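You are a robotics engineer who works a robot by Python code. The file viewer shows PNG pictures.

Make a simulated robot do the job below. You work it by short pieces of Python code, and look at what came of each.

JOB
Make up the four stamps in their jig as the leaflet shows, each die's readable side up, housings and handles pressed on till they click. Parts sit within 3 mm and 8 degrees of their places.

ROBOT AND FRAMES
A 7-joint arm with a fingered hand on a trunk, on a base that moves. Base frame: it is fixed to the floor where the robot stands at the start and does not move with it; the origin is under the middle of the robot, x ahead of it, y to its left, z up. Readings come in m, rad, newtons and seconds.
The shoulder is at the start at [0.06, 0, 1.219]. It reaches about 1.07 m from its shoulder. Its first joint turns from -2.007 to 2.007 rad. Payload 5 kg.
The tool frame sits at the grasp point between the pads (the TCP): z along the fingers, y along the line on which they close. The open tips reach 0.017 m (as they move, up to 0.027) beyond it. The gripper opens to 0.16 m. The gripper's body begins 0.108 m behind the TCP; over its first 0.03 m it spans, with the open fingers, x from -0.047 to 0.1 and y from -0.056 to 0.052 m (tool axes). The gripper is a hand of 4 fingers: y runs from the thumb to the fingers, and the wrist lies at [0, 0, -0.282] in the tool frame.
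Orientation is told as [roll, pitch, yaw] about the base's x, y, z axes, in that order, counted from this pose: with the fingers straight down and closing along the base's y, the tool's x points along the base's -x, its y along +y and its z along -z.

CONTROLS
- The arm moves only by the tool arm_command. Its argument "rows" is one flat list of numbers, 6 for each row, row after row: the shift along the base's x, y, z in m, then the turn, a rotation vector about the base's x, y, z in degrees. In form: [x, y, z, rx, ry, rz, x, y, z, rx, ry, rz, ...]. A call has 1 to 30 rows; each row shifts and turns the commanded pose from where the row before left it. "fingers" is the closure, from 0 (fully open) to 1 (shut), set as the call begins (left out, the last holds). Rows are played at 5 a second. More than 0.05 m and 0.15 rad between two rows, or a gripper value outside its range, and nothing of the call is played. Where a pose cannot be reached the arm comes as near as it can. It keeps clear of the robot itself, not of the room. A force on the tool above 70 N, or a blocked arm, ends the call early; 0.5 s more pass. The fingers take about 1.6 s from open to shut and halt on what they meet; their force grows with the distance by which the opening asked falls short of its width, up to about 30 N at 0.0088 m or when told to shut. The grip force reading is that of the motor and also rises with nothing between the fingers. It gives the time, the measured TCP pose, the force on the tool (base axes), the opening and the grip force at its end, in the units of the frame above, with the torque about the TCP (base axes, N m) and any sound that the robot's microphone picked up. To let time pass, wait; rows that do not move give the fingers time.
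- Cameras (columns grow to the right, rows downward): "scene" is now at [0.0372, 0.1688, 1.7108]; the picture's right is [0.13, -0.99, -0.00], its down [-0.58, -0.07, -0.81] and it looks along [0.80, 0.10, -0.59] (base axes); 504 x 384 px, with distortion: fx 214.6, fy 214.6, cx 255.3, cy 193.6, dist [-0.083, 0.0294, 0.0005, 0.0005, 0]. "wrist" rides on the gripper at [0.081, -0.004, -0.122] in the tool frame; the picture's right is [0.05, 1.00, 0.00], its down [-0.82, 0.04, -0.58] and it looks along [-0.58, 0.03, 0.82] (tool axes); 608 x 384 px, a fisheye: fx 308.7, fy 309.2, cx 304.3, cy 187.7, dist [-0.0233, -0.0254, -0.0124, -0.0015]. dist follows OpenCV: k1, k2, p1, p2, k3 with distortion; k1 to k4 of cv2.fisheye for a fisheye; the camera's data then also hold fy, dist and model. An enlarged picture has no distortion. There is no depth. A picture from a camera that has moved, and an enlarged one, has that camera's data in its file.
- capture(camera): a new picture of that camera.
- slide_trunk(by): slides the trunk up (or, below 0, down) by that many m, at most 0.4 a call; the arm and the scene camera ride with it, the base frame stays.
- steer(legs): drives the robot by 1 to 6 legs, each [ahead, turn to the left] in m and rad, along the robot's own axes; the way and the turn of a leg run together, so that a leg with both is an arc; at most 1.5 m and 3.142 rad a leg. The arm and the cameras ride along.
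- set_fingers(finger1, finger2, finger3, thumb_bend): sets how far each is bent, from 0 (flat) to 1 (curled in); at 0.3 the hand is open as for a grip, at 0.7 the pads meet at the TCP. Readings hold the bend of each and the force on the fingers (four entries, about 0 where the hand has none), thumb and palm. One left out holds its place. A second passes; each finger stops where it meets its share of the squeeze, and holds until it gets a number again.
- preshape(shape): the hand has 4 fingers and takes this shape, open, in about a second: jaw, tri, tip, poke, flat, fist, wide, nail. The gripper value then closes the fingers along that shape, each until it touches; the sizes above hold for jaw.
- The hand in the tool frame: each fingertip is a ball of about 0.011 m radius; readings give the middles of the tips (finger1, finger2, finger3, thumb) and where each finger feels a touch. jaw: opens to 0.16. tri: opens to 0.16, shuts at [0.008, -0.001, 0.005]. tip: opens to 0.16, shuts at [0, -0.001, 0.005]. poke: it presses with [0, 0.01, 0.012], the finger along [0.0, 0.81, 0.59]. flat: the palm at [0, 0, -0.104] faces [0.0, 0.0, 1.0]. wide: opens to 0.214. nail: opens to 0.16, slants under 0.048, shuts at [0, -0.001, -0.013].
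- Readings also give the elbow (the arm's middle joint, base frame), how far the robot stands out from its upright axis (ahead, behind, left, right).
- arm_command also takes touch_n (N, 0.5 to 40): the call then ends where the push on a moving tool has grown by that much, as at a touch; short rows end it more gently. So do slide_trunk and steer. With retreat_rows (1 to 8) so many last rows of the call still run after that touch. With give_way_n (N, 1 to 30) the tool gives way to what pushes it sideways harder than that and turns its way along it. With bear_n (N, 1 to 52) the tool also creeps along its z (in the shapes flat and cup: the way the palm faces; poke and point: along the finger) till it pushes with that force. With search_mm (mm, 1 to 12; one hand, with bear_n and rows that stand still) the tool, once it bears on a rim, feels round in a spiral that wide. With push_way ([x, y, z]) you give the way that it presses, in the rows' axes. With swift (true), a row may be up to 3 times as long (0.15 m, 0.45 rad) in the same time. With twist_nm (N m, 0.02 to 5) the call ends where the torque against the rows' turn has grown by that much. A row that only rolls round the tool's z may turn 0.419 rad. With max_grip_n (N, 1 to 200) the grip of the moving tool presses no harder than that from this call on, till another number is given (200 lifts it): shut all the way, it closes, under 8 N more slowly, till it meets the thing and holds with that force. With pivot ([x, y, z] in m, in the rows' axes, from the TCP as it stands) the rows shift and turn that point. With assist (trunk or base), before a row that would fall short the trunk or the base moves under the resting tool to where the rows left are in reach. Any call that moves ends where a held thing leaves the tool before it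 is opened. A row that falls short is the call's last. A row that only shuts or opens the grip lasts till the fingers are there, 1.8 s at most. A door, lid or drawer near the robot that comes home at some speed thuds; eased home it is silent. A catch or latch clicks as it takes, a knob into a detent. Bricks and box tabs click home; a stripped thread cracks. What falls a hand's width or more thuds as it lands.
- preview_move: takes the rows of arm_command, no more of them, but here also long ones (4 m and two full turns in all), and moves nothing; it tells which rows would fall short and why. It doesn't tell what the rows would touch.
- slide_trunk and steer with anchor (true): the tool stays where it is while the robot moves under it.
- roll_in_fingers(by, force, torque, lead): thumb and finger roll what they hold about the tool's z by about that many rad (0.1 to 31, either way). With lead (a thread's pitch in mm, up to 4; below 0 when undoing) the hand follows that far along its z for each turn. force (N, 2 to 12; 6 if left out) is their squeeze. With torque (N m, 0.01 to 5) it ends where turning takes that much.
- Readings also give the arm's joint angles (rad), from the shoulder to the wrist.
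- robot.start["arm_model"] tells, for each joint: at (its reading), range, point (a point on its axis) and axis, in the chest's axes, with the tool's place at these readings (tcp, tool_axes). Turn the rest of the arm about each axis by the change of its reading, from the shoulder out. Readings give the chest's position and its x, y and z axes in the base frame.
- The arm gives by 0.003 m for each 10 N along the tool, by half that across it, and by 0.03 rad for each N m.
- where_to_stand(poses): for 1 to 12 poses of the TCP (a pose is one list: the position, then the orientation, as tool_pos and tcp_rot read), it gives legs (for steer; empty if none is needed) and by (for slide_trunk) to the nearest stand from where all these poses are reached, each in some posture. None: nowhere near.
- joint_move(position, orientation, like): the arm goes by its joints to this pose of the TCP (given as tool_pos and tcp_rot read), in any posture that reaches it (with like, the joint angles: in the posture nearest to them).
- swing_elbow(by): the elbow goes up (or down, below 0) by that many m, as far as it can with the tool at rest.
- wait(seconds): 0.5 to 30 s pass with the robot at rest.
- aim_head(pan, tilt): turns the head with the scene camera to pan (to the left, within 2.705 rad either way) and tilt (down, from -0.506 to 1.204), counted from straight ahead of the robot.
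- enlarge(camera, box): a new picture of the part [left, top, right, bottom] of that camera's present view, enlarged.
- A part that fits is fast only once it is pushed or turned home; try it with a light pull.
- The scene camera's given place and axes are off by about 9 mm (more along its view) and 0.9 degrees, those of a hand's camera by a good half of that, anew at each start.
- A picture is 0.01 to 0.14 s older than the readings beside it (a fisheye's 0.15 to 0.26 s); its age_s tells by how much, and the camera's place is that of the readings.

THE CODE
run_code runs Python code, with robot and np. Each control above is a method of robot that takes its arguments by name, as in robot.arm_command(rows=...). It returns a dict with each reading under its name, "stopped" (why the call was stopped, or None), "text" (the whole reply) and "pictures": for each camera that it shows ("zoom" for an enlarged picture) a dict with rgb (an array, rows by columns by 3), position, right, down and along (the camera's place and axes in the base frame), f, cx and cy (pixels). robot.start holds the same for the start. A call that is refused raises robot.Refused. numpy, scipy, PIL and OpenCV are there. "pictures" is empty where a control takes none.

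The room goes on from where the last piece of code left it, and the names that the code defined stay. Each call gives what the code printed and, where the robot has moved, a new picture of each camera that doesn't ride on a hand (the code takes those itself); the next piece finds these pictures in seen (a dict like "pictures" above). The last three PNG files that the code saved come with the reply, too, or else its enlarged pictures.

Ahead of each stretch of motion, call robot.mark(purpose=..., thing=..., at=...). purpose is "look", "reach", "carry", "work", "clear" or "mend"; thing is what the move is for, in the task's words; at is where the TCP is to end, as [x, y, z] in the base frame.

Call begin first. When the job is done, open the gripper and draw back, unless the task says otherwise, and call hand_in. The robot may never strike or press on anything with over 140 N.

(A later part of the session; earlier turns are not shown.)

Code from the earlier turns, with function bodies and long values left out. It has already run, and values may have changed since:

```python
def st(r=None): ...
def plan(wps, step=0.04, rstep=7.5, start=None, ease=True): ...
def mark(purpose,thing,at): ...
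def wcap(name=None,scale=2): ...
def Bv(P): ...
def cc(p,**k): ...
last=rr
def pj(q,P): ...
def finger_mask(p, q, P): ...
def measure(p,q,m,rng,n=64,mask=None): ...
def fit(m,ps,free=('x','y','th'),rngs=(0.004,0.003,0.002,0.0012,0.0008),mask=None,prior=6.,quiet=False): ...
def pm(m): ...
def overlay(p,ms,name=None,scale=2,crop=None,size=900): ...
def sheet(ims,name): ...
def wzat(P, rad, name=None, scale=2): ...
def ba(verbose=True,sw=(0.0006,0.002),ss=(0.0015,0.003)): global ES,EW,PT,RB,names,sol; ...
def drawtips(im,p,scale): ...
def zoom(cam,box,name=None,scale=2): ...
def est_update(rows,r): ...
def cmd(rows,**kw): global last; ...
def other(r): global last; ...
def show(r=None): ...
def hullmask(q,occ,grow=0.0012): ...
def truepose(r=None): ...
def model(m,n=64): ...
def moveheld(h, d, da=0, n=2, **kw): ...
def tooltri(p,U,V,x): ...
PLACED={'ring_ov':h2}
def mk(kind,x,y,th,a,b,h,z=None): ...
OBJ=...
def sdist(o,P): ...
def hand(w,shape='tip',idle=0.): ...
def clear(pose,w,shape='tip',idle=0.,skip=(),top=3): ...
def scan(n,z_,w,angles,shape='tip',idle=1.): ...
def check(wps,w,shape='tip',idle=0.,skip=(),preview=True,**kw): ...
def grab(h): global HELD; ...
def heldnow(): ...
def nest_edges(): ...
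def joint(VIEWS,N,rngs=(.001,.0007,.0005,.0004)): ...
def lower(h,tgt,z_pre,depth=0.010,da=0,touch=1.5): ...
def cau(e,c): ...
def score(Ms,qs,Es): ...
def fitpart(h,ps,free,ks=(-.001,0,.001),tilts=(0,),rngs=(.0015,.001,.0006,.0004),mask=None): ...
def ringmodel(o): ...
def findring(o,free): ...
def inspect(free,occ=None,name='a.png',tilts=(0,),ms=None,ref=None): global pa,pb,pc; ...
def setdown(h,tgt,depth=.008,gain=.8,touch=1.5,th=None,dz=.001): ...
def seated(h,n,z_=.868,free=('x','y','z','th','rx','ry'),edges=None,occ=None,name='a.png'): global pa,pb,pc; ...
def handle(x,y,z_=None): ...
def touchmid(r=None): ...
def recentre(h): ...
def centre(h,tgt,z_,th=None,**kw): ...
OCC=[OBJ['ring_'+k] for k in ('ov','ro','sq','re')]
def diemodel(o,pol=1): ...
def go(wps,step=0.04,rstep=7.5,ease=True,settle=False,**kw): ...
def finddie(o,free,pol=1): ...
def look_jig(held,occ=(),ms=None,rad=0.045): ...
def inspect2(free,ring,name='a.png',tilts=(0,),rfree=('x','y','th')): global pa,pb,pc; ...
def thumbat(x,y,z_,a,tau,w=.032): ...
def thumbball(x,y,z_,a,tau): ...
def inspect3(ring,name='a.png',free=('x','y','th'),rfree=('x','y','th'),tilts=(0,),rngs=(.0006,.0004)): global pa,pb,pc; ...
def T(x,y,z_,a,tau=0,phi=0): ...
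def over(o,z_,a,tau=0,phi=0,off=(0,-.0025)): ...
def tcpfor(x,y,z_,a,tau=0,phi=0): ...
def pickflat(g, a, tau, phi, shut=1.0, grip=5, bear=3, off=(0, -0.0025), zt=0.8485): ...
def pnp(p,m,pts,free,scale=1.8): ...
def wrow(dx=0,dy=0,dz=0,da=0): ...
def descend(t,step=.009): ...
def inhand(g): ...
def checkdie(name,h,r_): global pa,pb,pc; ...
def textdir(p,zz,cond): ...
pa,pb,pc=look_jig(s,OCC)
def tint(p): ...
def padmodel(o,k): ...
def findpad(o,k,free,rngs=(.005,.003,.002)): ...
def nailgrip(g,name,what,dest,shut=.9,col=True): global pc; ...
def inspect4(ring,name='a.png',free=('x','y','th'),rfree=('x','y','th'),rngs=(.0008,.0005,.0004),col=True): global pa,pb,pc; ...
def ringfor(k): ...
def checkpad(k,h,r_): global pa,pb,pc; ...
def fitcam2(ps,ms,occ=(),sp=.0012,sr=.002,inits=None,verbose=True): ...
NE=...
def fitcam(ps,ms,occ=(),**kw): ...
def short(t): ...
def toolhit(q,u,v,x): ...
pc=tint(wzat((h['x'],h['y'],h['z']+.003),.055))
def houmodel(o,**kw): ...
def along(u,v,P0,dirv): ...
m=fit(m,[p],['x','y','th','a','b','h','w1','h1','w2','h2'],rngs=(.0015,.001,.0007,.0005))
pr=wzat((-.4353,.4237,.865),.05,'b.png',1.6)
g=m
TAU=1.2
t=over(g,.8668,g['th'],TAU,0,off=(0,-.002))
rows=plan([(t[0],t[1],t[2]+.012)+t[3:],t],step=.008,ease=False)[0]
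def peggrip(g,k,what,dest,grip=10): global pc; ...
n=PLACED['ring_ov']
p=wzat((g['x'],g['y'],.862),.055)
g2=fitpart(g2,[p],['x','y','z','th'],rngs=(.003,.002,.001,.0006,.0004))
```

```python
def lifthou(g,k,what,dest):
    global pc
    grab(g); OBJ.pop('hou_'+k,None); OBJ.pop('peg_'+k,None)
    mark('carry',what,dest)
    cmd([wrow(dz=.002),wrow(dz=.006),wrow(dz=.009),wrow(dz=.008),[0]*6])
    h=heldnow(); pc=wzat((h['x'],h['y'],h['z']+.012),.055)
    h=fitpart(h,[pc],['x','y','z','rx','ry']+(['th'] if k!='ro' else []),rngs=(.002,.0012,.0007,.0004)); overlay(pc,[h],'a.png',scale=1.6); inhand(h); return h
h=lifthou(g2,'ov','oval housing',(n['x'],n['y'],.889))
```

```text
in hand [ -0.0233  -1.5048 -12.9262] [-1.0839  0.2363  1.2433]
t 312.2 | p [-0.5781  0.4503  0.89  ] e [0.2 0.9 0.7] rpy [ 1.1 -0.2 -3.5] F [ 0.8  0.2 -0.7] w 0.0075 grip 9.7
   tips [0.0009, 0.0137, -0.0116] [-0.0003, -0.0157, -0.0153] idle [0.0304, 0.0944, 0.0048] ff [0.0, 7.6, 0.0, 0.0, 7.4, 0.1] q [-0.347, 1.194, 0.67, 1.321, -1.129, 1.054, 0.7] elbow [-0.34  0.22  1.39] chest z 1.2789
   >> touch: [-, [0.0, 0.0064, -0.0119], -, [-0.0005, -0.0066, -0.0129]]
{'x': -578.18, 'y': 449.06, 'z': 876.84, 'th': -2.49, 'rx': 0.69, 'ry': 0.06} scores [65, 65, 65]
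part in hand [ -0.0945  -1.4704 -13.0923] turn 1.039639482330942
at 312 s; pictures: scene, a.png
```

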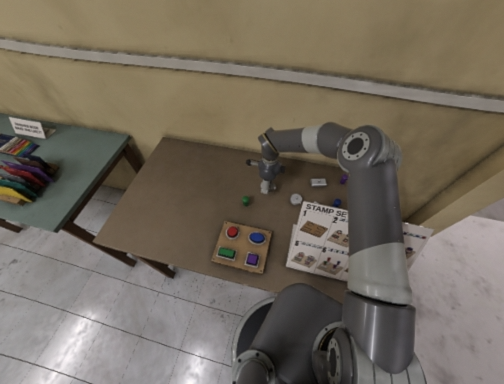

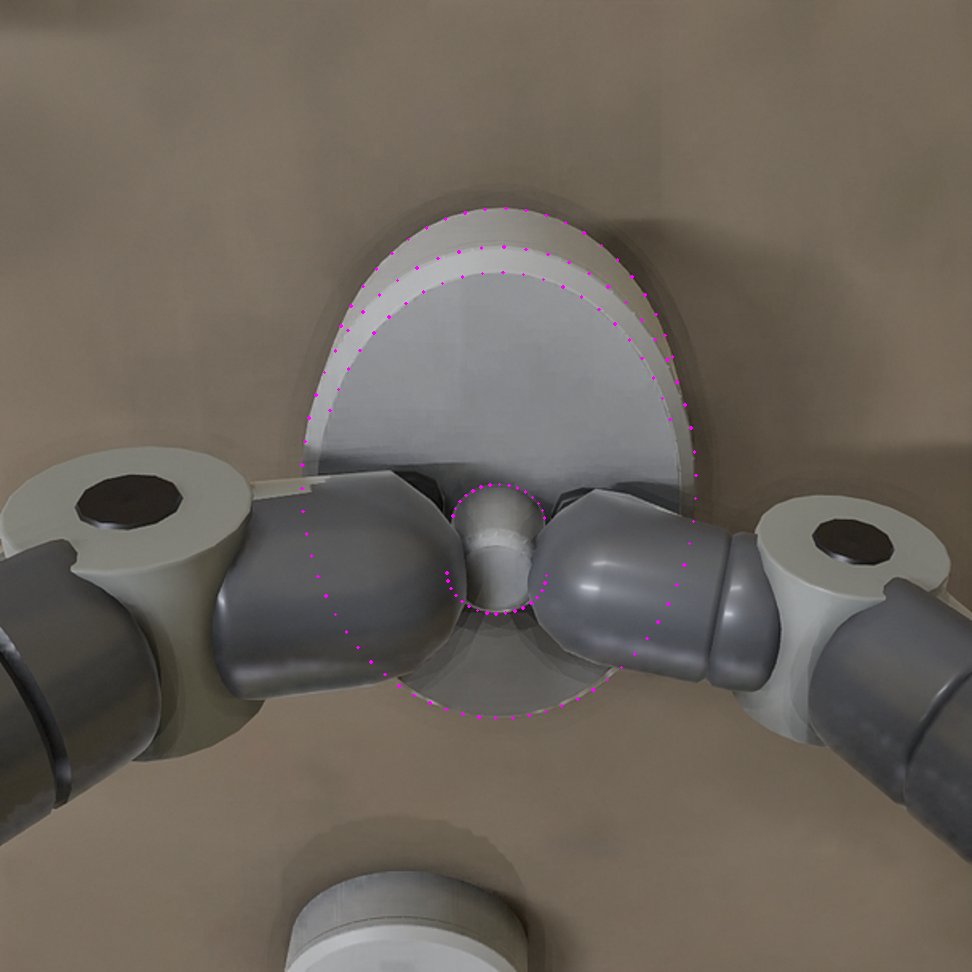

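```python
grab(h); p0=truepose()[0]
wps=[T(p0[0]+.002,p0[1]-.03,.915,-3,TAU),T(-.572,.27,.928,-2.2,TAU),T(-.571,.20,.918,-2,TAU),tcpfor(n['x'],n['y'],.8935,-1.9,TAU)]
check(wps,.008,'nail',1.2,step=.035)
go(wps,step=.035,settle=True)
def occ_all(): return list(OCC)+[dict(v,rx=0.,ry=0.) for k,v in OBJ.items() if k.startswith('top_') or k.startswith('done_')]
def inspecth(k,free=('x','y','th'),name='a.png',rngs=(.001,.0006,.0004),refit=False):
    global pa,pb,pc
    hn=heldnow(); pa,pb,pc=look_jig(dict(hn,h=.016),occ_all(),rad=.055); hn=heldnow(); print('held',{k_:round(float(hn[k_])*1e3,2) for k_ in 'xyz'},round(hn['th'],2))
    h=fitpart(hn,[pc],[f for f in free if not (k=='ro' and f=='th')],ks=(0,),rngs=rngs)
    r=PLACED['ring_'+k]; overlay(pc,[h,ringfor(k),NE[['sq','re','ov','ro'].index(k)]],name,scale=1.8); print('ring',round(r['x']*1e3,2),round(r['y']*1e3,2),round(r['th'],2)); return h
print([(m['kind'],round(m['x'],3),round(m['y'],3)) for m in NE], [(m['kind'],round(m['x'],3),round(m['y'],3),m['h']) for m in OCC])
h=inspecth('ov',free=('x','y','th','rx','ry'))
```

```text
in hand [ -0.0945  -1.4704 -13.0923] [-0.3949  0.3103  1.0345]
10 rows; [('top_ov', (19.4, 'finger', [-0.571, 0.19, 0.907, -1.9])), ('ring_ov', (24.9, 'finger', [-0.571, 0.19, 0.907, -1.9])), ('nest_ov', (33.4, 'finger', [-0.571, 0.19, 0.907, -1.9])), ('jig', (38.4, 'finger', [-0.571, 0.19, 0.907, -1.9]))]
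every row is in reach
t 314.7 | p [-0.5714  0.1896  0.9071] e [-1.2  0.   1.3] rpy [ 1.2  0.  -1.9] F [ 0.3 -0.1  0.3] w 0.0075 grip 10.1
   tips [0.0009, 0.0137, -0.0116] [-0.0003, -0.0157, -0.0153] idle [0.0304, 0.0944, 0.0048] ff [0.1, 7.6, 0.0, 0.0, 7.4, 0.0] q [-0.407, 0.824, 0.656, 2.162, -1.283, 0.616, 1.504] elbow [-0.36  0.15  1.52] chest z 1.2793
   >> mean force: [0.43, -0.09, -0.14]
   >> touch: [-, [0.0011, 0.0064, -0.0114], -, [0.0001, -0.0069, -0.0123]]
[('r', np.float64(-0.568), np.float64(0.097)), ('r', np.float64(-0.676), np.float64(0.098)), ('e', np.float64(-0.571), np.float64(0.189)), ('e', np.float64(-0.678), np.float64(0.19))] [('e', -0.571, 0.188, 0.0135), ('e', -0.677, 0.19, 0.0135), ('r', -0.569, 0.096, 0.0135), ('r', -0.676, 0.097, 0.0135)]
cam dv mm [ 0.25 -0.17 -0.13] mrad [-0.2  0.3  1.6]
held {'x': -571.25, 'y': 188.25, 'z': 893.89} -0.73
{'x': -571.34, 'y': 188.39, 'z': 893.89, 'th': -0.57, 'rx': 1.04, 'ry': 0.15} scores [64]
ring -571.0 188.42 -0.94
at 315 s; pictures: scene, a.png
```

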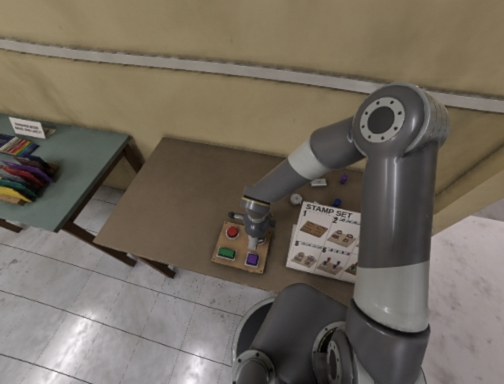

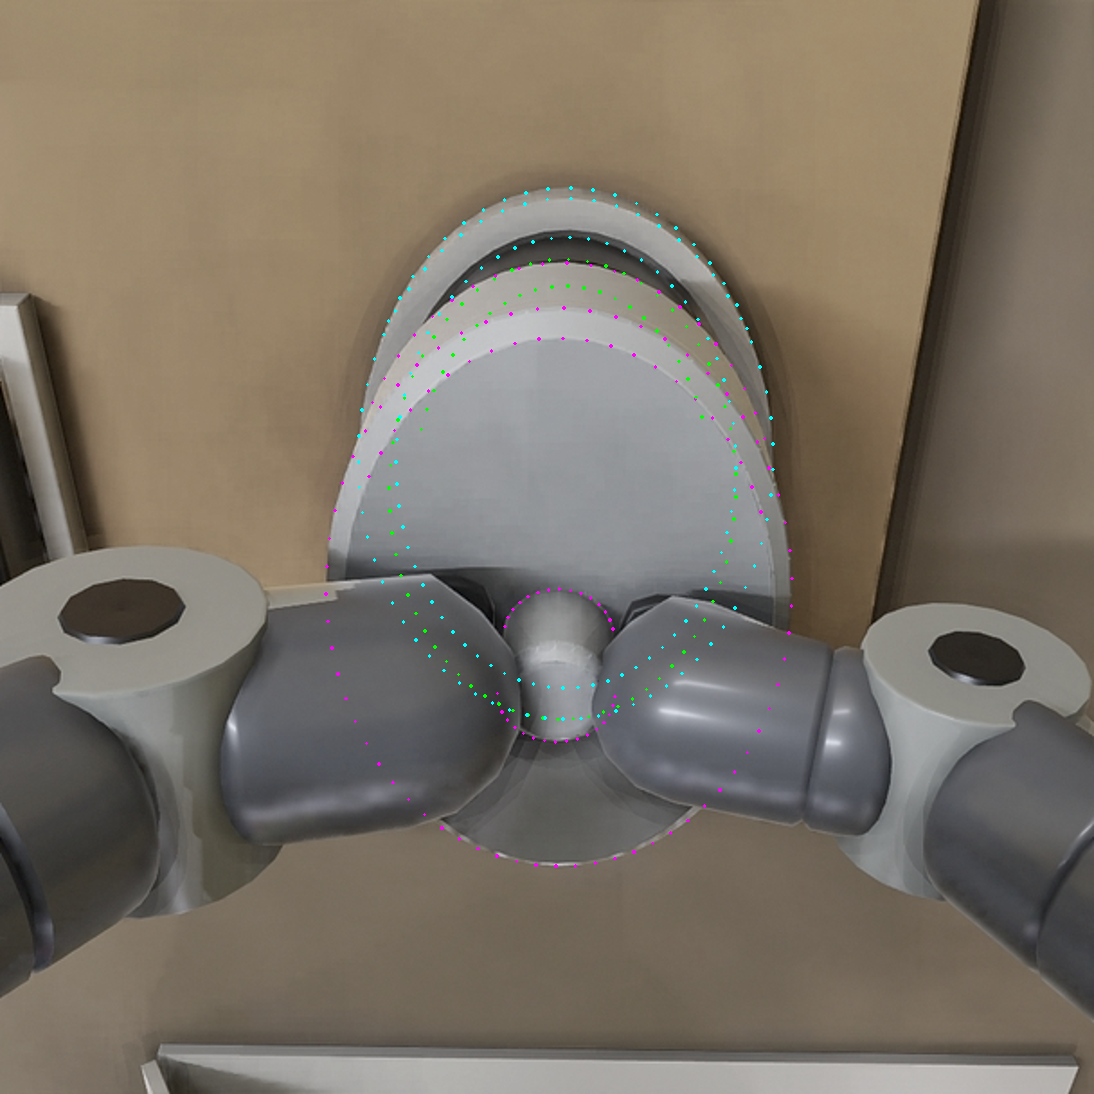

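```python
grab(h); r=PLACED['ring_ov']
d=np.array([r['x']-h['x'],r['y']-h['y']])
cmd([wrow(d[0],d[1],-.002,-.3)]+[wrow(dz=-.003)]*2+[wrow(dz=-.0015)]*10,touch_n=2)
h=inspecth('ov',free=('x','y','th','rx','ry'))
```

```text
in hand [ -0.1941  -1.3343 -13.0952] [-0.1537  0.1437  1.2024]
t 317.3 | p [-0.5705  0.1899  0.892 ] e [1.6 0.8 7.9] rpy [ 1.2  0.1 -1.9] F [0.2 0.6 1.6] w 0.0076 grip 10.2
   tips [0.0009, 0.0137, -0.0116] [-0.0003, -0.0157, -0.0153] idle [0.0304, 0.0944, 0.0048] ff [0.0, 8.0, 0.0, 0.1, 8.5, 0.0] q [-0.435, 0.855, 0.616, 2.152, -1.318, 0.585, 1.548] elbow [-0.36  0.16  1.51] chest z 1.2793
   >> touch: [-, [0.0006, 0.0068, -0.0119], -, [0.0007, -0.0072, -0.0116]]
   >> stopped in row 10: the force on the tool changed by as much as was asked; the commanded pose now lies on the row's line, as far along as the tool got
cam dv mm [ 0.74 -0.2  -1.91] mrad [-0.3 -0.3  1.4]
held {'x': -569.98, 'y': 188.63, 'z': 876.96} -0.57
{'x': -569.82, 'y': 188.27, 'z': 876.96, 'th': -0.8, 'rx': 0.23, 'ry': -0.03} scores [67]
ring -571.0 188.42 -0.94
at 317 s; pictures: scene, a.png
```

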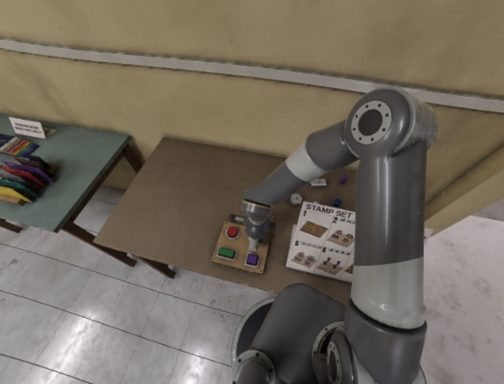

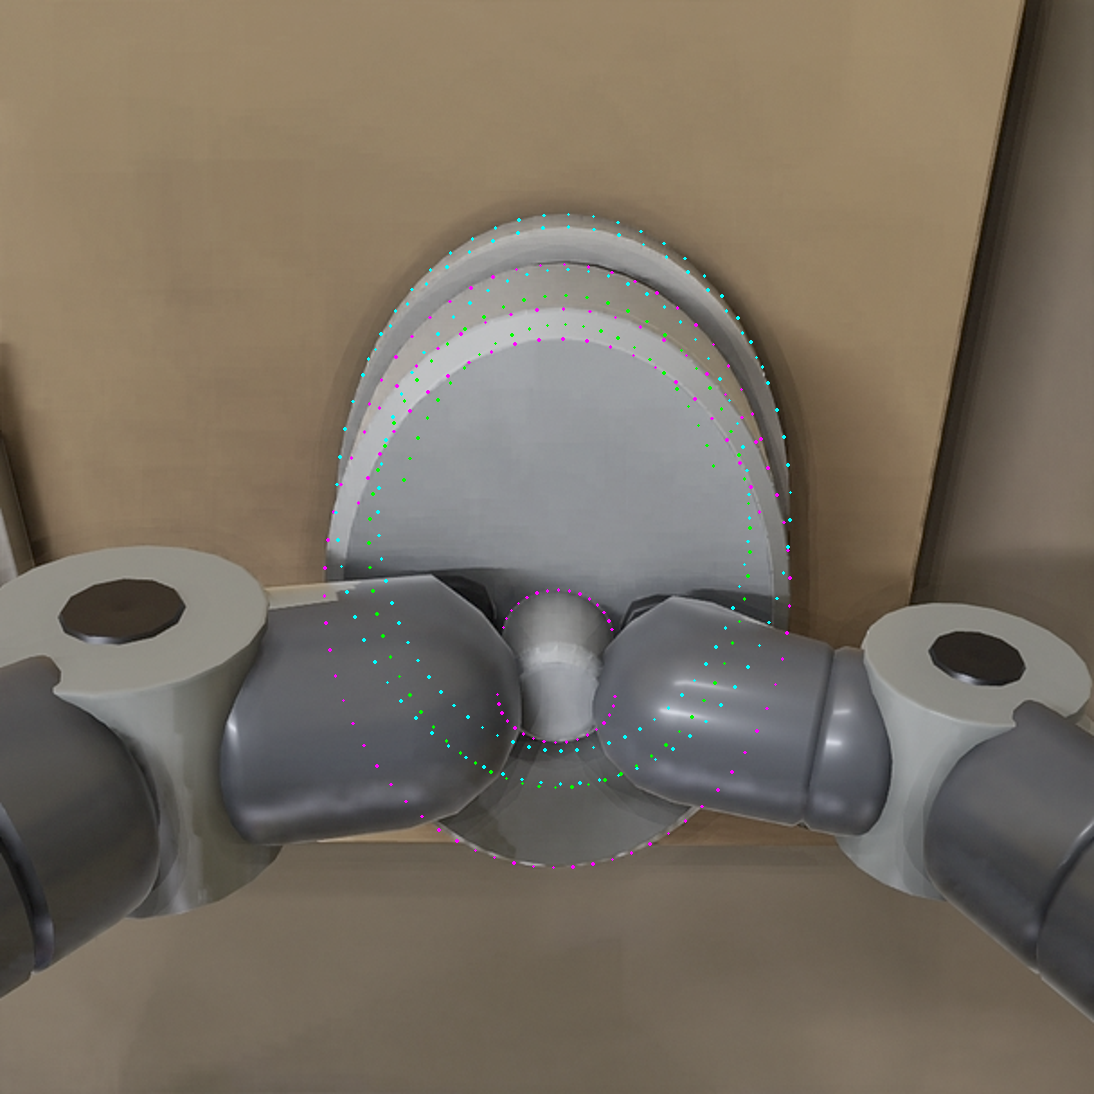

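```python
mark('work','oval housing',(r['x'],r['y'],.888))
grab(h)
cmd([wrow(dx=-.0005)]+[[0]*6]*4,bear_n=15)
h=inspecth('ov',free=('x','y','z','th','rx','ry'),rngs=(.002,.001,.0006,.0004))
```

```text
in hand [ -0.0227  -1.6886 -13.0876] [-0.953  -0.0776  0.9838]
t 318.4 | p [-0.5707  0.1896  0.8907] e [ 1.2 -1.4 -2.6] rpy [ 1.2  0.2 -1.8] F [ 0.1 -1.3 14. ] w 0.0093 grip 9.7
   tips [-0.0002, 0.0145, -0.0129] [0.0002, -0.016, -0.0163] idle [0.0304, 0.0944, 0.0048] ff [0.1, 13.8, 0.0, 0.0, 16.0, 0.0] q [-0.44, 0.86, 0.609, 2.149, -1.323, 0.581, 1.553] elbow [-0.36  0.16  1.51] chest z 1.2801
   >> mean force: [-1.01, -0.09, 12.39]
   >> touch: [-, [-0.0003, 0.009, -0.0088], -, [-0.0006, -0.0117, -0.0094]]
   >> heard: snap
cam dv mm [ 0.73 -0.04 -2.63] mrad [-0.  -0.4  1.2]
held {'x': -570.02, 'y': 188.11, 'z': 874.94} -0.76
{'x': -570.01, 'y': 188.26, 'z': 875.94, 'th': -0.69, 'rx': -0.0, 'ry': 0.03} scores [70]
ring -571.0 188.42 -0.94
at 318 s; pictures: scene, a.png
```

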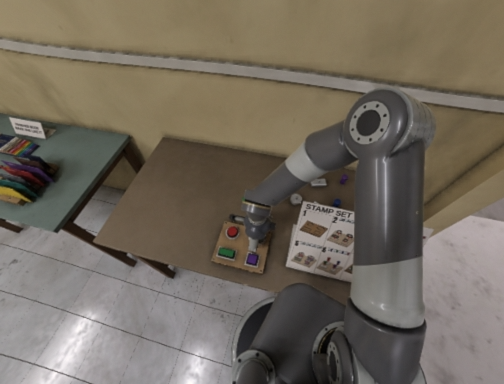

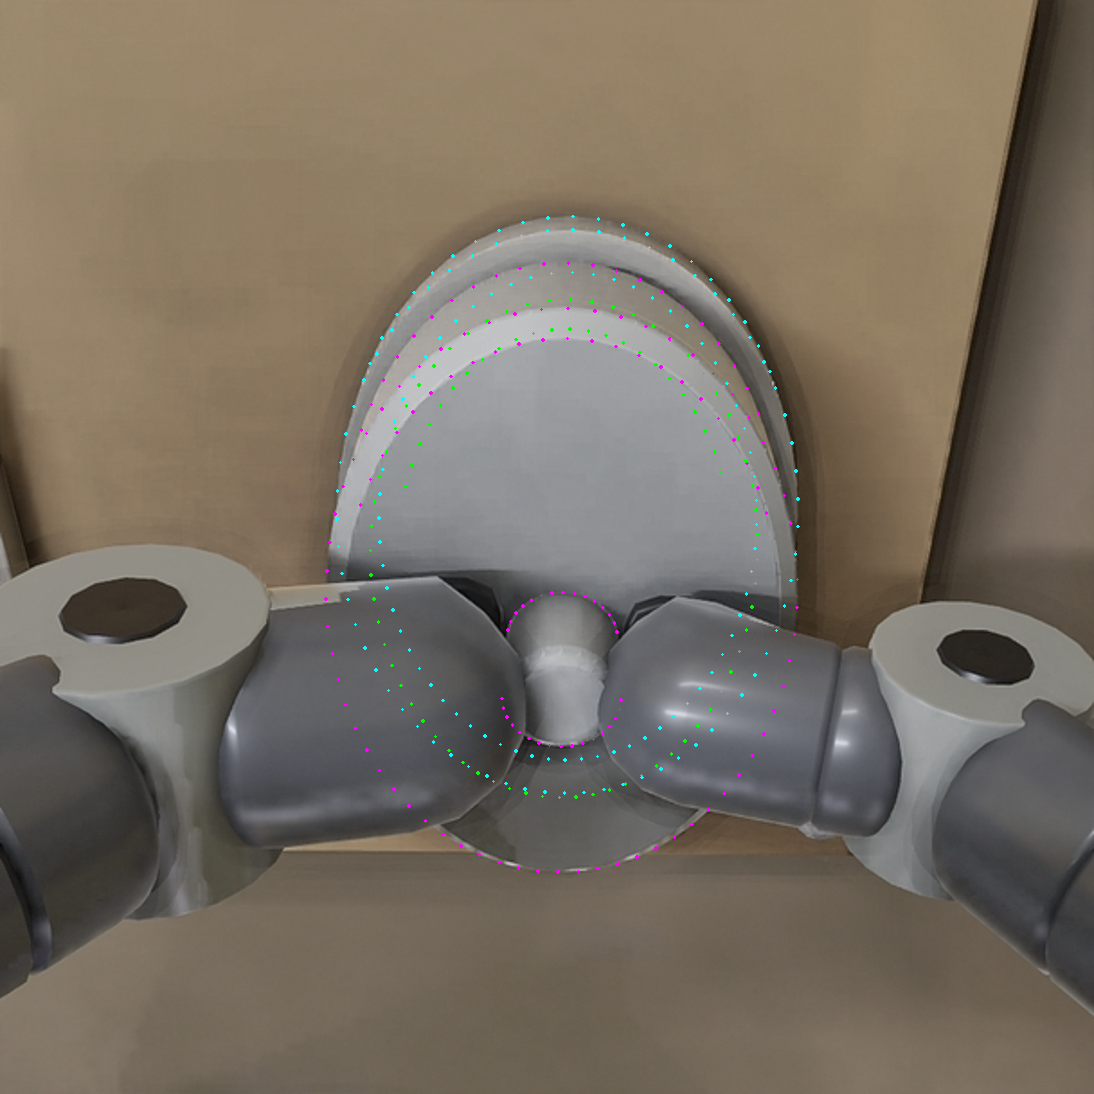

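```python
zs=h['z']; grab(h)
cmd([wrow(dz=.002),wrow(dz=.002),wrow(dz=.0015),wrow(dz=.001),wrow(dz=.0007),[0]*6,[0]*6,[0]*6])
h2=inspecth('ov',free=('x','y','z','th','rx','ry'),rngs=(.002,.001,.0006,.0004))
zoom('scene',[238,218,278,258],'b.png',2)
```

```text
in hand [ -0.0155  -1.5122 -12.0909] [-1.206  -0.0862  1.0591]
t 320.1 | p [-0.5707  0.1894  0.8917] e [-0.4 -0.9 -6.2] rpy [ 1.2  0.1 -1.8] F [0.8 0.4 0.2] w 0.0075 grip 10.3
   tips [-0.0002, 0.0138, -0.0116] [0.0004, -0.0153, -0.0155] idle [0.0304, 0.0944, 0.0048] ff [0.0, 7.6, 0.0, 0.0, 7.3, 0.0] q [-0.436, 0.853, 0.613, 2.154, -1.316, 0.583, 1.548] elbow [-0.36  0.16  1.51] chest z 1.279
   >> mean force: [-0.05, 0.04, -0.19]
   >> touch: [-, [0.0002, 0.0059, -0.0126], -, [0.0005, -0.0063, -0.0125]]
cam dv mm [ 0.92 -0.14 -1.33] mrad [-0.5 -0.6  0.7]
held {'x': -569.89, 'y': 187.97, 'z': 878.29} -0.69
{'x': -570.19, 'y': 188.19, 'z': 877.17, 'th': -0.21, 'rx': 1.04, 'ry': 0.47} scores [66]
ring -571.0 188.42 -0.94
at 320 s; pictures: scene, a.png, b.png
```

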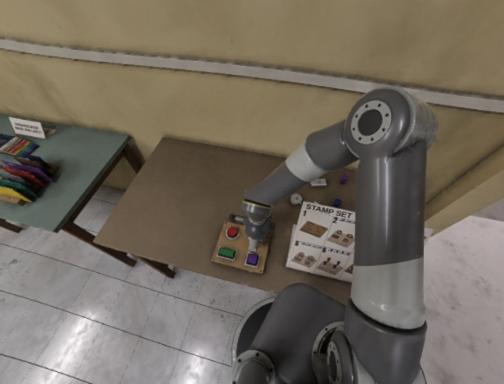

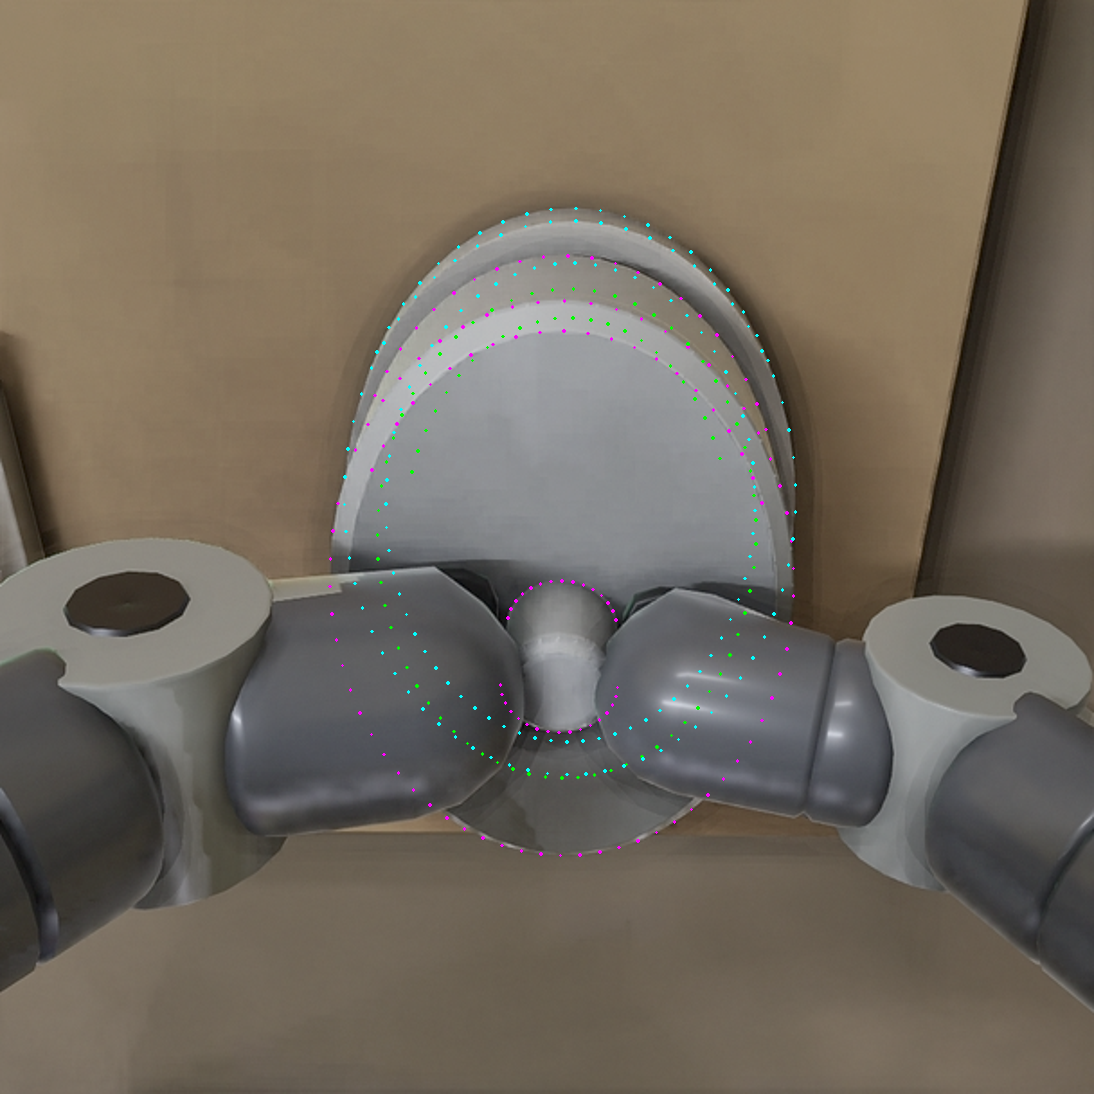

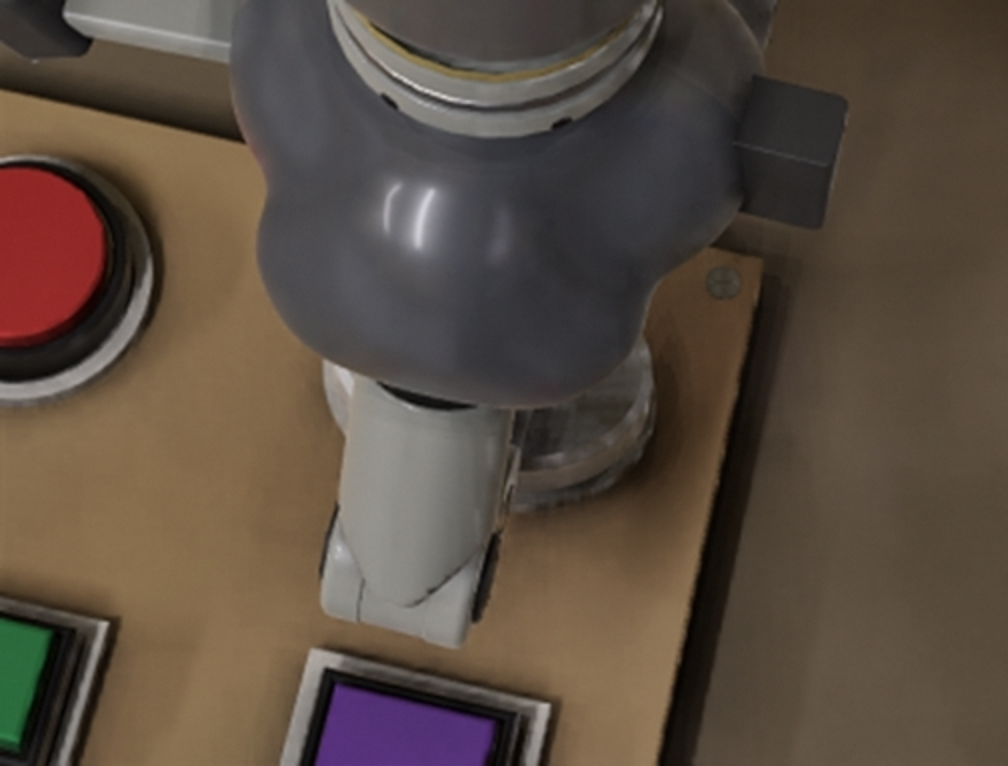

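```python
grab(h2)
cmd([wrow(dx=-.0004,dz=-.001)]+[[0]*6]*3,bear_n=16)
h=inspecth('ov',free=('x','y','z','th','rx','ry'),rngs=(.002,.001,.0006,.0004))
```

```text
in hand [ -0.3209  -1.3231 -13.2192] [-0.1361  0.4033  1.5334]
t 321.1 | p [-0.5709  0.1895  0.8893] e [ 1.3  0.9 -2.9] rpy [ 1.2  0.2 -1.8] F [ 1.2 -0.9 14.5] w 0.0099 grip 9.6
   tips [0.0003, 0.0136, -0.0121] [0.0005, -0.0167, -0.016] idle [0.0304, 0.0944, 0.0048] ff [0.0, 14.3, 0.0, 0.1, 16.6, 0.0] q [-0.443, 0.859, 0.606, 2.15, -1.321, 0.576, 1.555] elbow [-0.37  0.16  1.51] chest z 1.2792
   >> mean force: [-1.71, -0.02, 15.21]
   >> touch: [-, [-0.0003, 0.0087, -0.0087], -, [-0.0003, -0.0115, -0.0087]]
cam dv mm [ 0.9  -0.11 -1.55] mrad [-0.1 -0.2  0.9]
held {'x': -570.39, 'y': 188.4, 'z': 874.47} -0.19
{'x': -570.05, 'y': 188.17, 'z': 875.92, 'th': -0.18, 'rx': -0.03, 'ry': 0.0} scores [68]
ring -571.0 188.42 -0.94
at 321 s; pictures: scene, a.png
```

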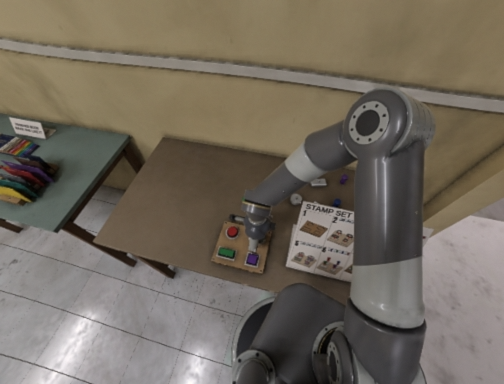

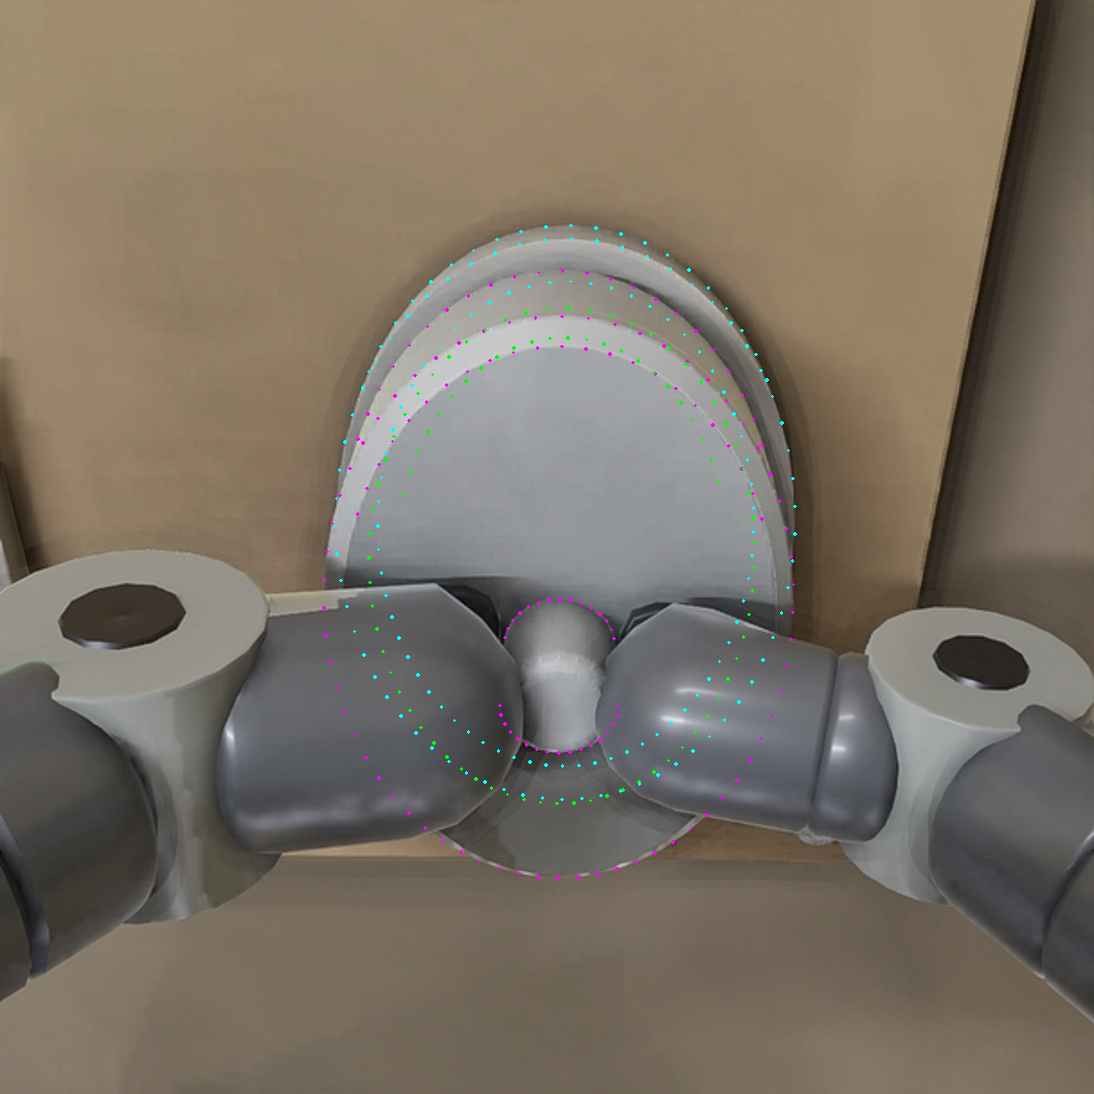

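```python
def donehou(k,h):
    PLACED['hou_'+k]=dict(h); OBJ.pop('top_'+k,None)
    OBJ['done_'+k]=mk(h['kind'],h['x'],h['y'],h['th'],h['a'],h['b'],.016,.876); OBJ['dpeg_'+k]=mk('e',h['x'],h['y'],0,h['w2'],0,.012,.892)
def letgo(what,f=.83):
    p0=st()[0]; mark('clear',what,(p0[0],p0[1],.915))
    cmd([wrow(dz=.0015),wrow(dz=.0015),wrow(dz=.0015),wrow(dz=.004),wrow(dz=.010),wrow(dz=.010)],fingers=f)
donehou('ov',h); letgo('oval housing')
o=OBJ['hou_ro']; p0=st()[0]
mr=houmodel(dict(o,a=.0544,z=.8508),h=.014,w1=.0021,h1=.016,w2=.010,h2=.0268)
mr=fit(dict(mr,edges=mr['edges'][:2]),[pr],['x','y'],rngs=(.004,.003,.002,.001)); o.update(x=mr['x'],y=mr['y']); OBJ['peg_ro'].update(x=mr['x'],y=mr['y'])
wps=[T(p0[0]+.003,p0[1]+.04,.928,3,TAU),T(-.535,.345,.925,18,TAU),T(-.46,.41,.91,28,TAU),over(o,.895,30,TAU)]
check(wps,.028,'nail',0.,step=.04)
mark('reach','round housing',(o['x'],o['y'],.865))
go(wps,step=.04,settle=True)
wcap('w.png')
def findhou(m,free,size=('a','b','w2')):
    p=wzat((m['x'],m['y'],.865),.055); m=houmodel(m,h=m['h'],w1=m['w1'],h1=m['h1'],w2=m['w2'],h2=m['h2'])
    m2=fit(dict(m,edges=m['edges'][:2]),[p],[f for f in free if f!='z'],rngs=(.005,.003,.002,.001),quiet=True); m2['edges']=m['edges']
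    m=fitpart(m2,[p],list(free)+list(size)); overlay(p,[m],'a.png',scale=1.6); return m,p
g,p=findhou(mr,['x','y','z'],size=('w2',))
g_=fitpart(dict(g,z=.8512),[p],['x','y','a','w2','h','h1','h2','w1'])
```

```text
t 322.7 | p [-0.5709  0.1897  0.9105] e [ 0.   1.3 -7.3] rpy [ 1.3  0.2 -1.8] F [-0.2 -0.4  0.5] w 0.0288 grip 0.1
   tips [0.0002, 0.0237, -0.0118] [-0.001, -0.027, -0.0139] idle [0.0299, 0.1244, -0.0138] ff [0.0, 0.0, 0.1, 0.0, 0.1, 0.0] q [-0.407, 0.812, 0.653, 2.164, -1.26, 0.613, 1.487] elbow [-0.35  0.15  1.53] chest z 1.2801
{'x': -437.06, 'y': 424.53, 'th': 0, 'a': 54.4, 'b': 0, 'h': 14.0, 'z': 850.8, 'rx': 0.0, 'ry': 0.0, 'w1': 2.1, 'h1': 16.0, 'w2': 10.0, 'h2': 26.8, 'n': 63, 'med': 0.34}
10 rows; [('dpeg_ov', (14.1, 'thumb', [-0.571, 0.193, 0.913, -1.372])), ('done_ov', (18.6, 'finger', [-0.571, 0.19, 0.911, -1.778])), ('peg_ro', (21.7, 'thumb', [-0.438, 0.427, 0.895, 30.0])), ('hou_ro', (27.0, 'finger', [-0.438, 0.427, 0.895, 30.0]))]
every row is in reach
t 325.4 | p [-0.4381  0.4268  0.8953] e [0.6 0.3 0.5] rpy [ 1.2  0.  29.9] F [ 0.5 -0.4  0.5] w 0.0281 grip 0.1
   tips [0.0002, 0.0237, -0.0118] [-0.0004, -0.0261, -0.0139] idle [0.0299, 0.1244, -0.0138] ff [0.0, 0.0, 0.1, 0.0, 0.1, 0.0] q [-0.028, 1.091, 0.719, 1.623, -1.194, 0.916, 0.11] elbow [-0.23  0.2   1.43] chest z 1.2803
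   >> mean force: [-0.13, -0.3, 0.06]
{'x': -436.84, 'y': 424.83, 'z': 850.1, 'th': 0.0, 'rx': 0.0, 'ry': 0.0, 'w2': 8.73} scores [96, 96, 96]
{'x': -437.29, 'y': 424.57, 'z': 851.2, 'th': 0.0, 'rx': 0.0, 'ry': 0.0, 'a': 54.04, 'w2': 7.86, 'h': 13.93, 'h1': 14.79, 'h2': 27.51, 'w1': 2.57} scores [104, 104, 104]
at 325 s; pictures: scene, w.png, a.png
```

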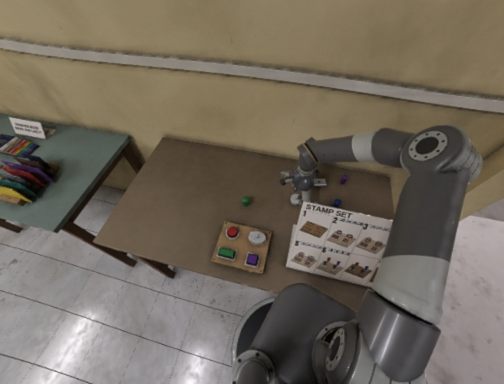

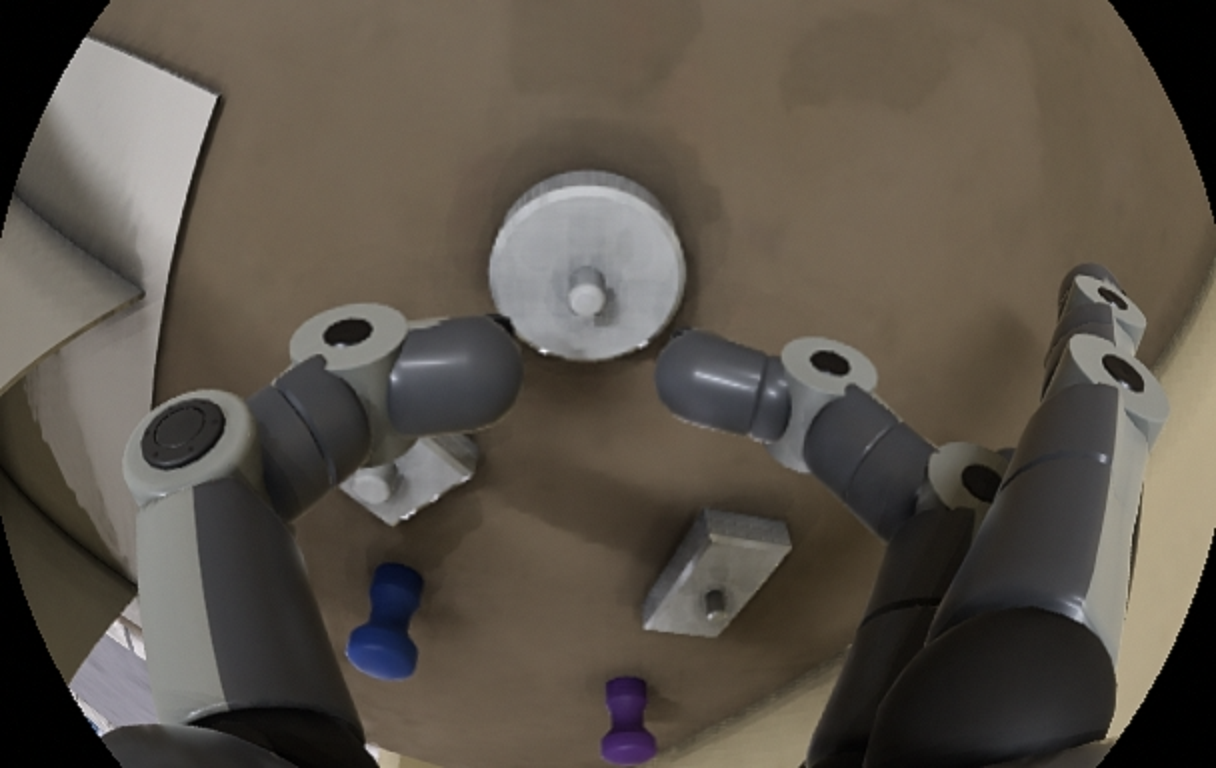

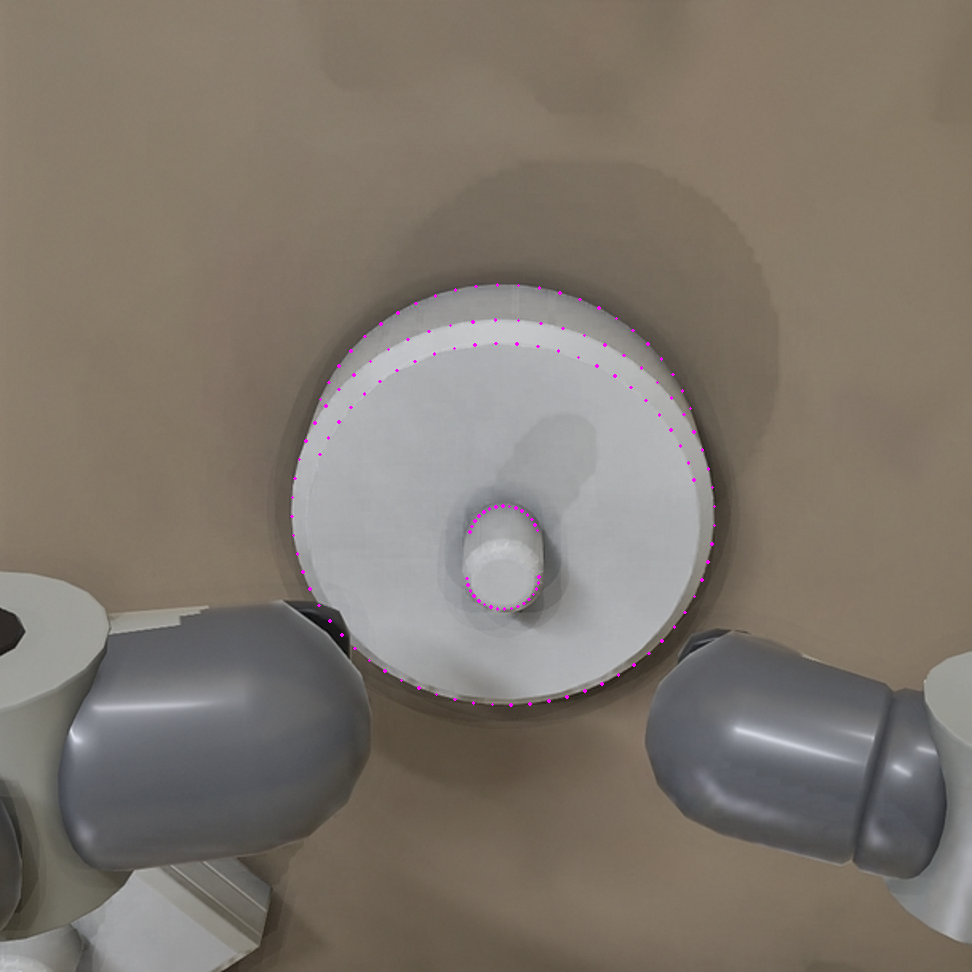

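```python
def takehou(g,k,a,what,grip=10):
    global p
    t=over(g,.8665+(g['z']-.8512)*.5,a,TAU,0,off=(0,-.0018))
    rows=plan([(t[0],t[1],t[2]+.012)+t[3:],t],step=.008,ease=False)[0]
    cmd(list(rows)+[wrow(dz=-.001)]*4,touch_n=2)
    if not last['stopped'] or st()[0][2]>.868: print('NO TOUCH OR EARLY'); return None
    cmd([wrow(dz=.0004),[0]*6,[0]*6,[0]*6],fingers=1.0,max_grip_n=grip)
    if not(last['finger forces'][1]>3 and last['finger forces'][4]>3): print('WEAK GRIP'); return None
    p=wzat((g['x'],g['y'],.862),.055); g2=fitpart(g,[p],['x','y','z']+(['th'] if k!='ro' else []),rngs=(.003,.002,.001,.0006,.0004)); inhand(g2)
    n=PLACED['ring_'+k]
    return lifthou(g2,k,what,(n['x'],n['y'],.889))
g=dict(g,a=.0542,w2=.0098,z=.8506)
h=takehou(g,'ro',30,'round housing')
```

```text
t 328.1 | p [-0.4374  0.4267  0.8652] e [0.9 1.  3. ] rpy [ 1.2 -0.  29.9] F [ 0.8 -0.2  1.4] w 0.0275 grip 0.0
   tips [0.0002, 0.0237, -0.0118] [-0.0004, -0.0261, -0.0139] idle [0.0299, 0.1244, -0.0138] ff [0.0, 0.0, 0.0, 0.1, 1.9, 0.1] q [-0.052, 1.145, 0.684, 1.597, -1.21, 0.878, 0.131] elbow [-0.23  0.21  1.41] chest z 1.2803
   >> touch: [-, -, -, [-0.0004, -0.0249, -0.0018]]
   >> stopped in row 8: the force on the tool changed by as much as was asked; the commanded pose now lies on the row's line, as far along as the tool got
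t 330.0 | p [-0.4375  0.4266  0.8651] e [-0.4 -0.6 -1. ] rpy [ 1.3 -0.  29.9] F [-0.2 -0.6 -0.2] w 0.0067 grip 10.1
   tips [-0.0006, 0.0121, -0.0138] [-0.0001, -0.0167, -0.0144] idle [0.0301, 0.1093, -0.0026] ff [0.0, 7.5, 0.0, 0.0, 7.2, 0.0] q [-0.052, 1.143, 0.684, 1.6, -1.21, 0.874, 0.134] elbow [-0.23  0.21  1.41] chest z 1.2803
   >> mean force: [0.11, 0.13, 0.55]
   >> touch: [-, [0.0006, 0.0042, -0.0123], -, [0.0002, -0.0063, -0.0136]]
{'x': -436.02, 'y': 425.31, 'z': 852.38, 'th': 0.0, 'rx': 0.0, 'ry': 0.0} scores [59, 59, 29]
part in hand [  0.6776  -2.1306 -12.6678] turn -29.92368380681397
in hand [  0.6776  -2.1306 -12.6678] [ -1.1006  -0.6334 -29.9176]
t 331.4 | p [-0.4377  0.4264  0.8902] e [-0.7 -0.8  0.3] rpy [ 1.3 -0.  29.9] F [0.  0.1 0. ] w 0.0063 grip 10.0
   tips [-0.0006, 0.0121, -0.0138] [-0.0001, -0.0167, -0.0144] idle [0.0301, 0.1082, -0.0017] ff [0.0, 7.5, 0.0, 0.0, 7.4, 0.0] q [-0.038, 1.096, 0.703, 1.62, -1.185, 0.902, 0.106] elbow [-0.23  0.2   1.43] chest z 1.2803
   >> touch: [-, [-0.0003, 0.0044, -0.0121], -, [0.0002, -0.006, -0.0123]]
{'x': -436.73, 'y': 425.77, 'z': 877.49, 'th': -0.01, 'rx': 1.52, 'ry': 1.2} scores [68, 68, 68]
part in hand [  0.5186  -1.3053 -12.6844] turn -29.923684139327374
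at 331 s; pictures: scene, a.png
```

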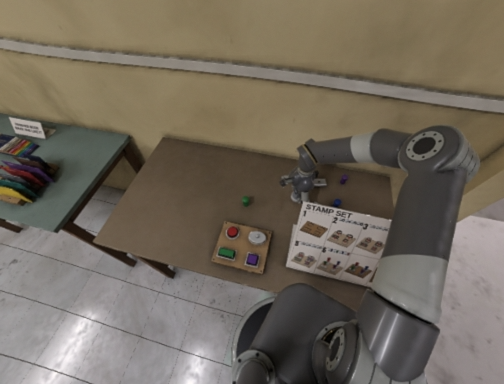

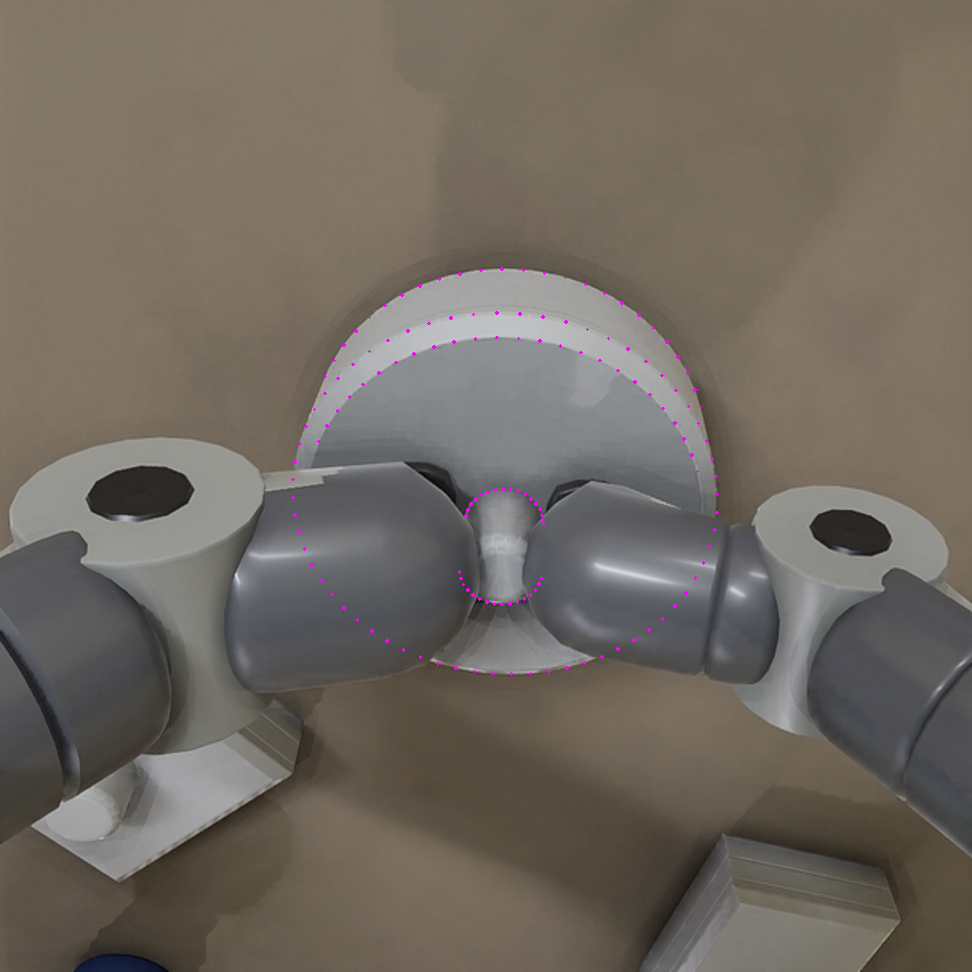

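```python
grab(h); p0=truepose()[0]; n=PLACED['ring_ro']
wps=[T(p0[0]-.02,p0[1]-.018,.92,31,.8),T(-.56,.31,.938,34,0),T(-.655,.213,.928,36,-.4),tcpfor(n['x'],n['y'],.8935,36,-.4)]
check(wps,.008,'nail',1.2,step=.035)
go(wps,step=.035,settle=True)
h=inspecth('ro',free=('x','y','rx','ry'))
```

```text
in hand [  0.5186  -1.3053 -12.6844] [  0.4121   0.5852 -29.9252]
13 rows; [('han_re', (14.1, 'idle', [-0.63, 0.238, 0.933, 35.731])), ('top_ro', (18.6, 'finger', [-0.679, 0.191, 0.906, 36.0])), ('ring_ro', (24.1, 'finger', [-0.679, 0.191, 0.906, 36.0])), ('nest_ro', (32.6, 'finger', [-0.679, 0.191, 0.906, 36.0]))]
every row is in reach
t 334.5 | p [-0.6785  0.1914  0.9051] e [ 1.   0.6 -2.4] rpy [-0.5  0.  36. ] F [ 0.1 -0.2  0.8] w 0.0063 grip 9.3
   tips [-0.0006, 0.0121, -0.0138] [-0.0001, -0.0167, -0.0144] idle [0.0301, 0.1082, -0.0017] ff [0.0, 7.4, 0.0, 0.0, 7.2, 0.1] q [-0.534, 0.99, 0.761, 1.901, -1.265, 0.843, 0.775] elbow [-0.4   0.18  1.47] chest z 1.2803
   >> mean force: [-0.29, 0.06, -0.66]
   >> touch: [-, [0.0, 0.0039, -0.0118], -, [0.0001, -0.0062, -0.0139]]
cam dv mm [-0.47 -0.48 -1.39] mrad [ 0.4  0.5 -1.1]
held {'x': -677.75, 'y': 190.09, 'z': 891.03} 6.01
{'x': -677.85, 'y': 190.17, 'z': 891.03, 'th': 6.01, 'rx': 0.01, 'ry': 0.49} scores [65]
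ring -677.69 190.32 84.88
at 335 s; pictures: scene, a.png
```

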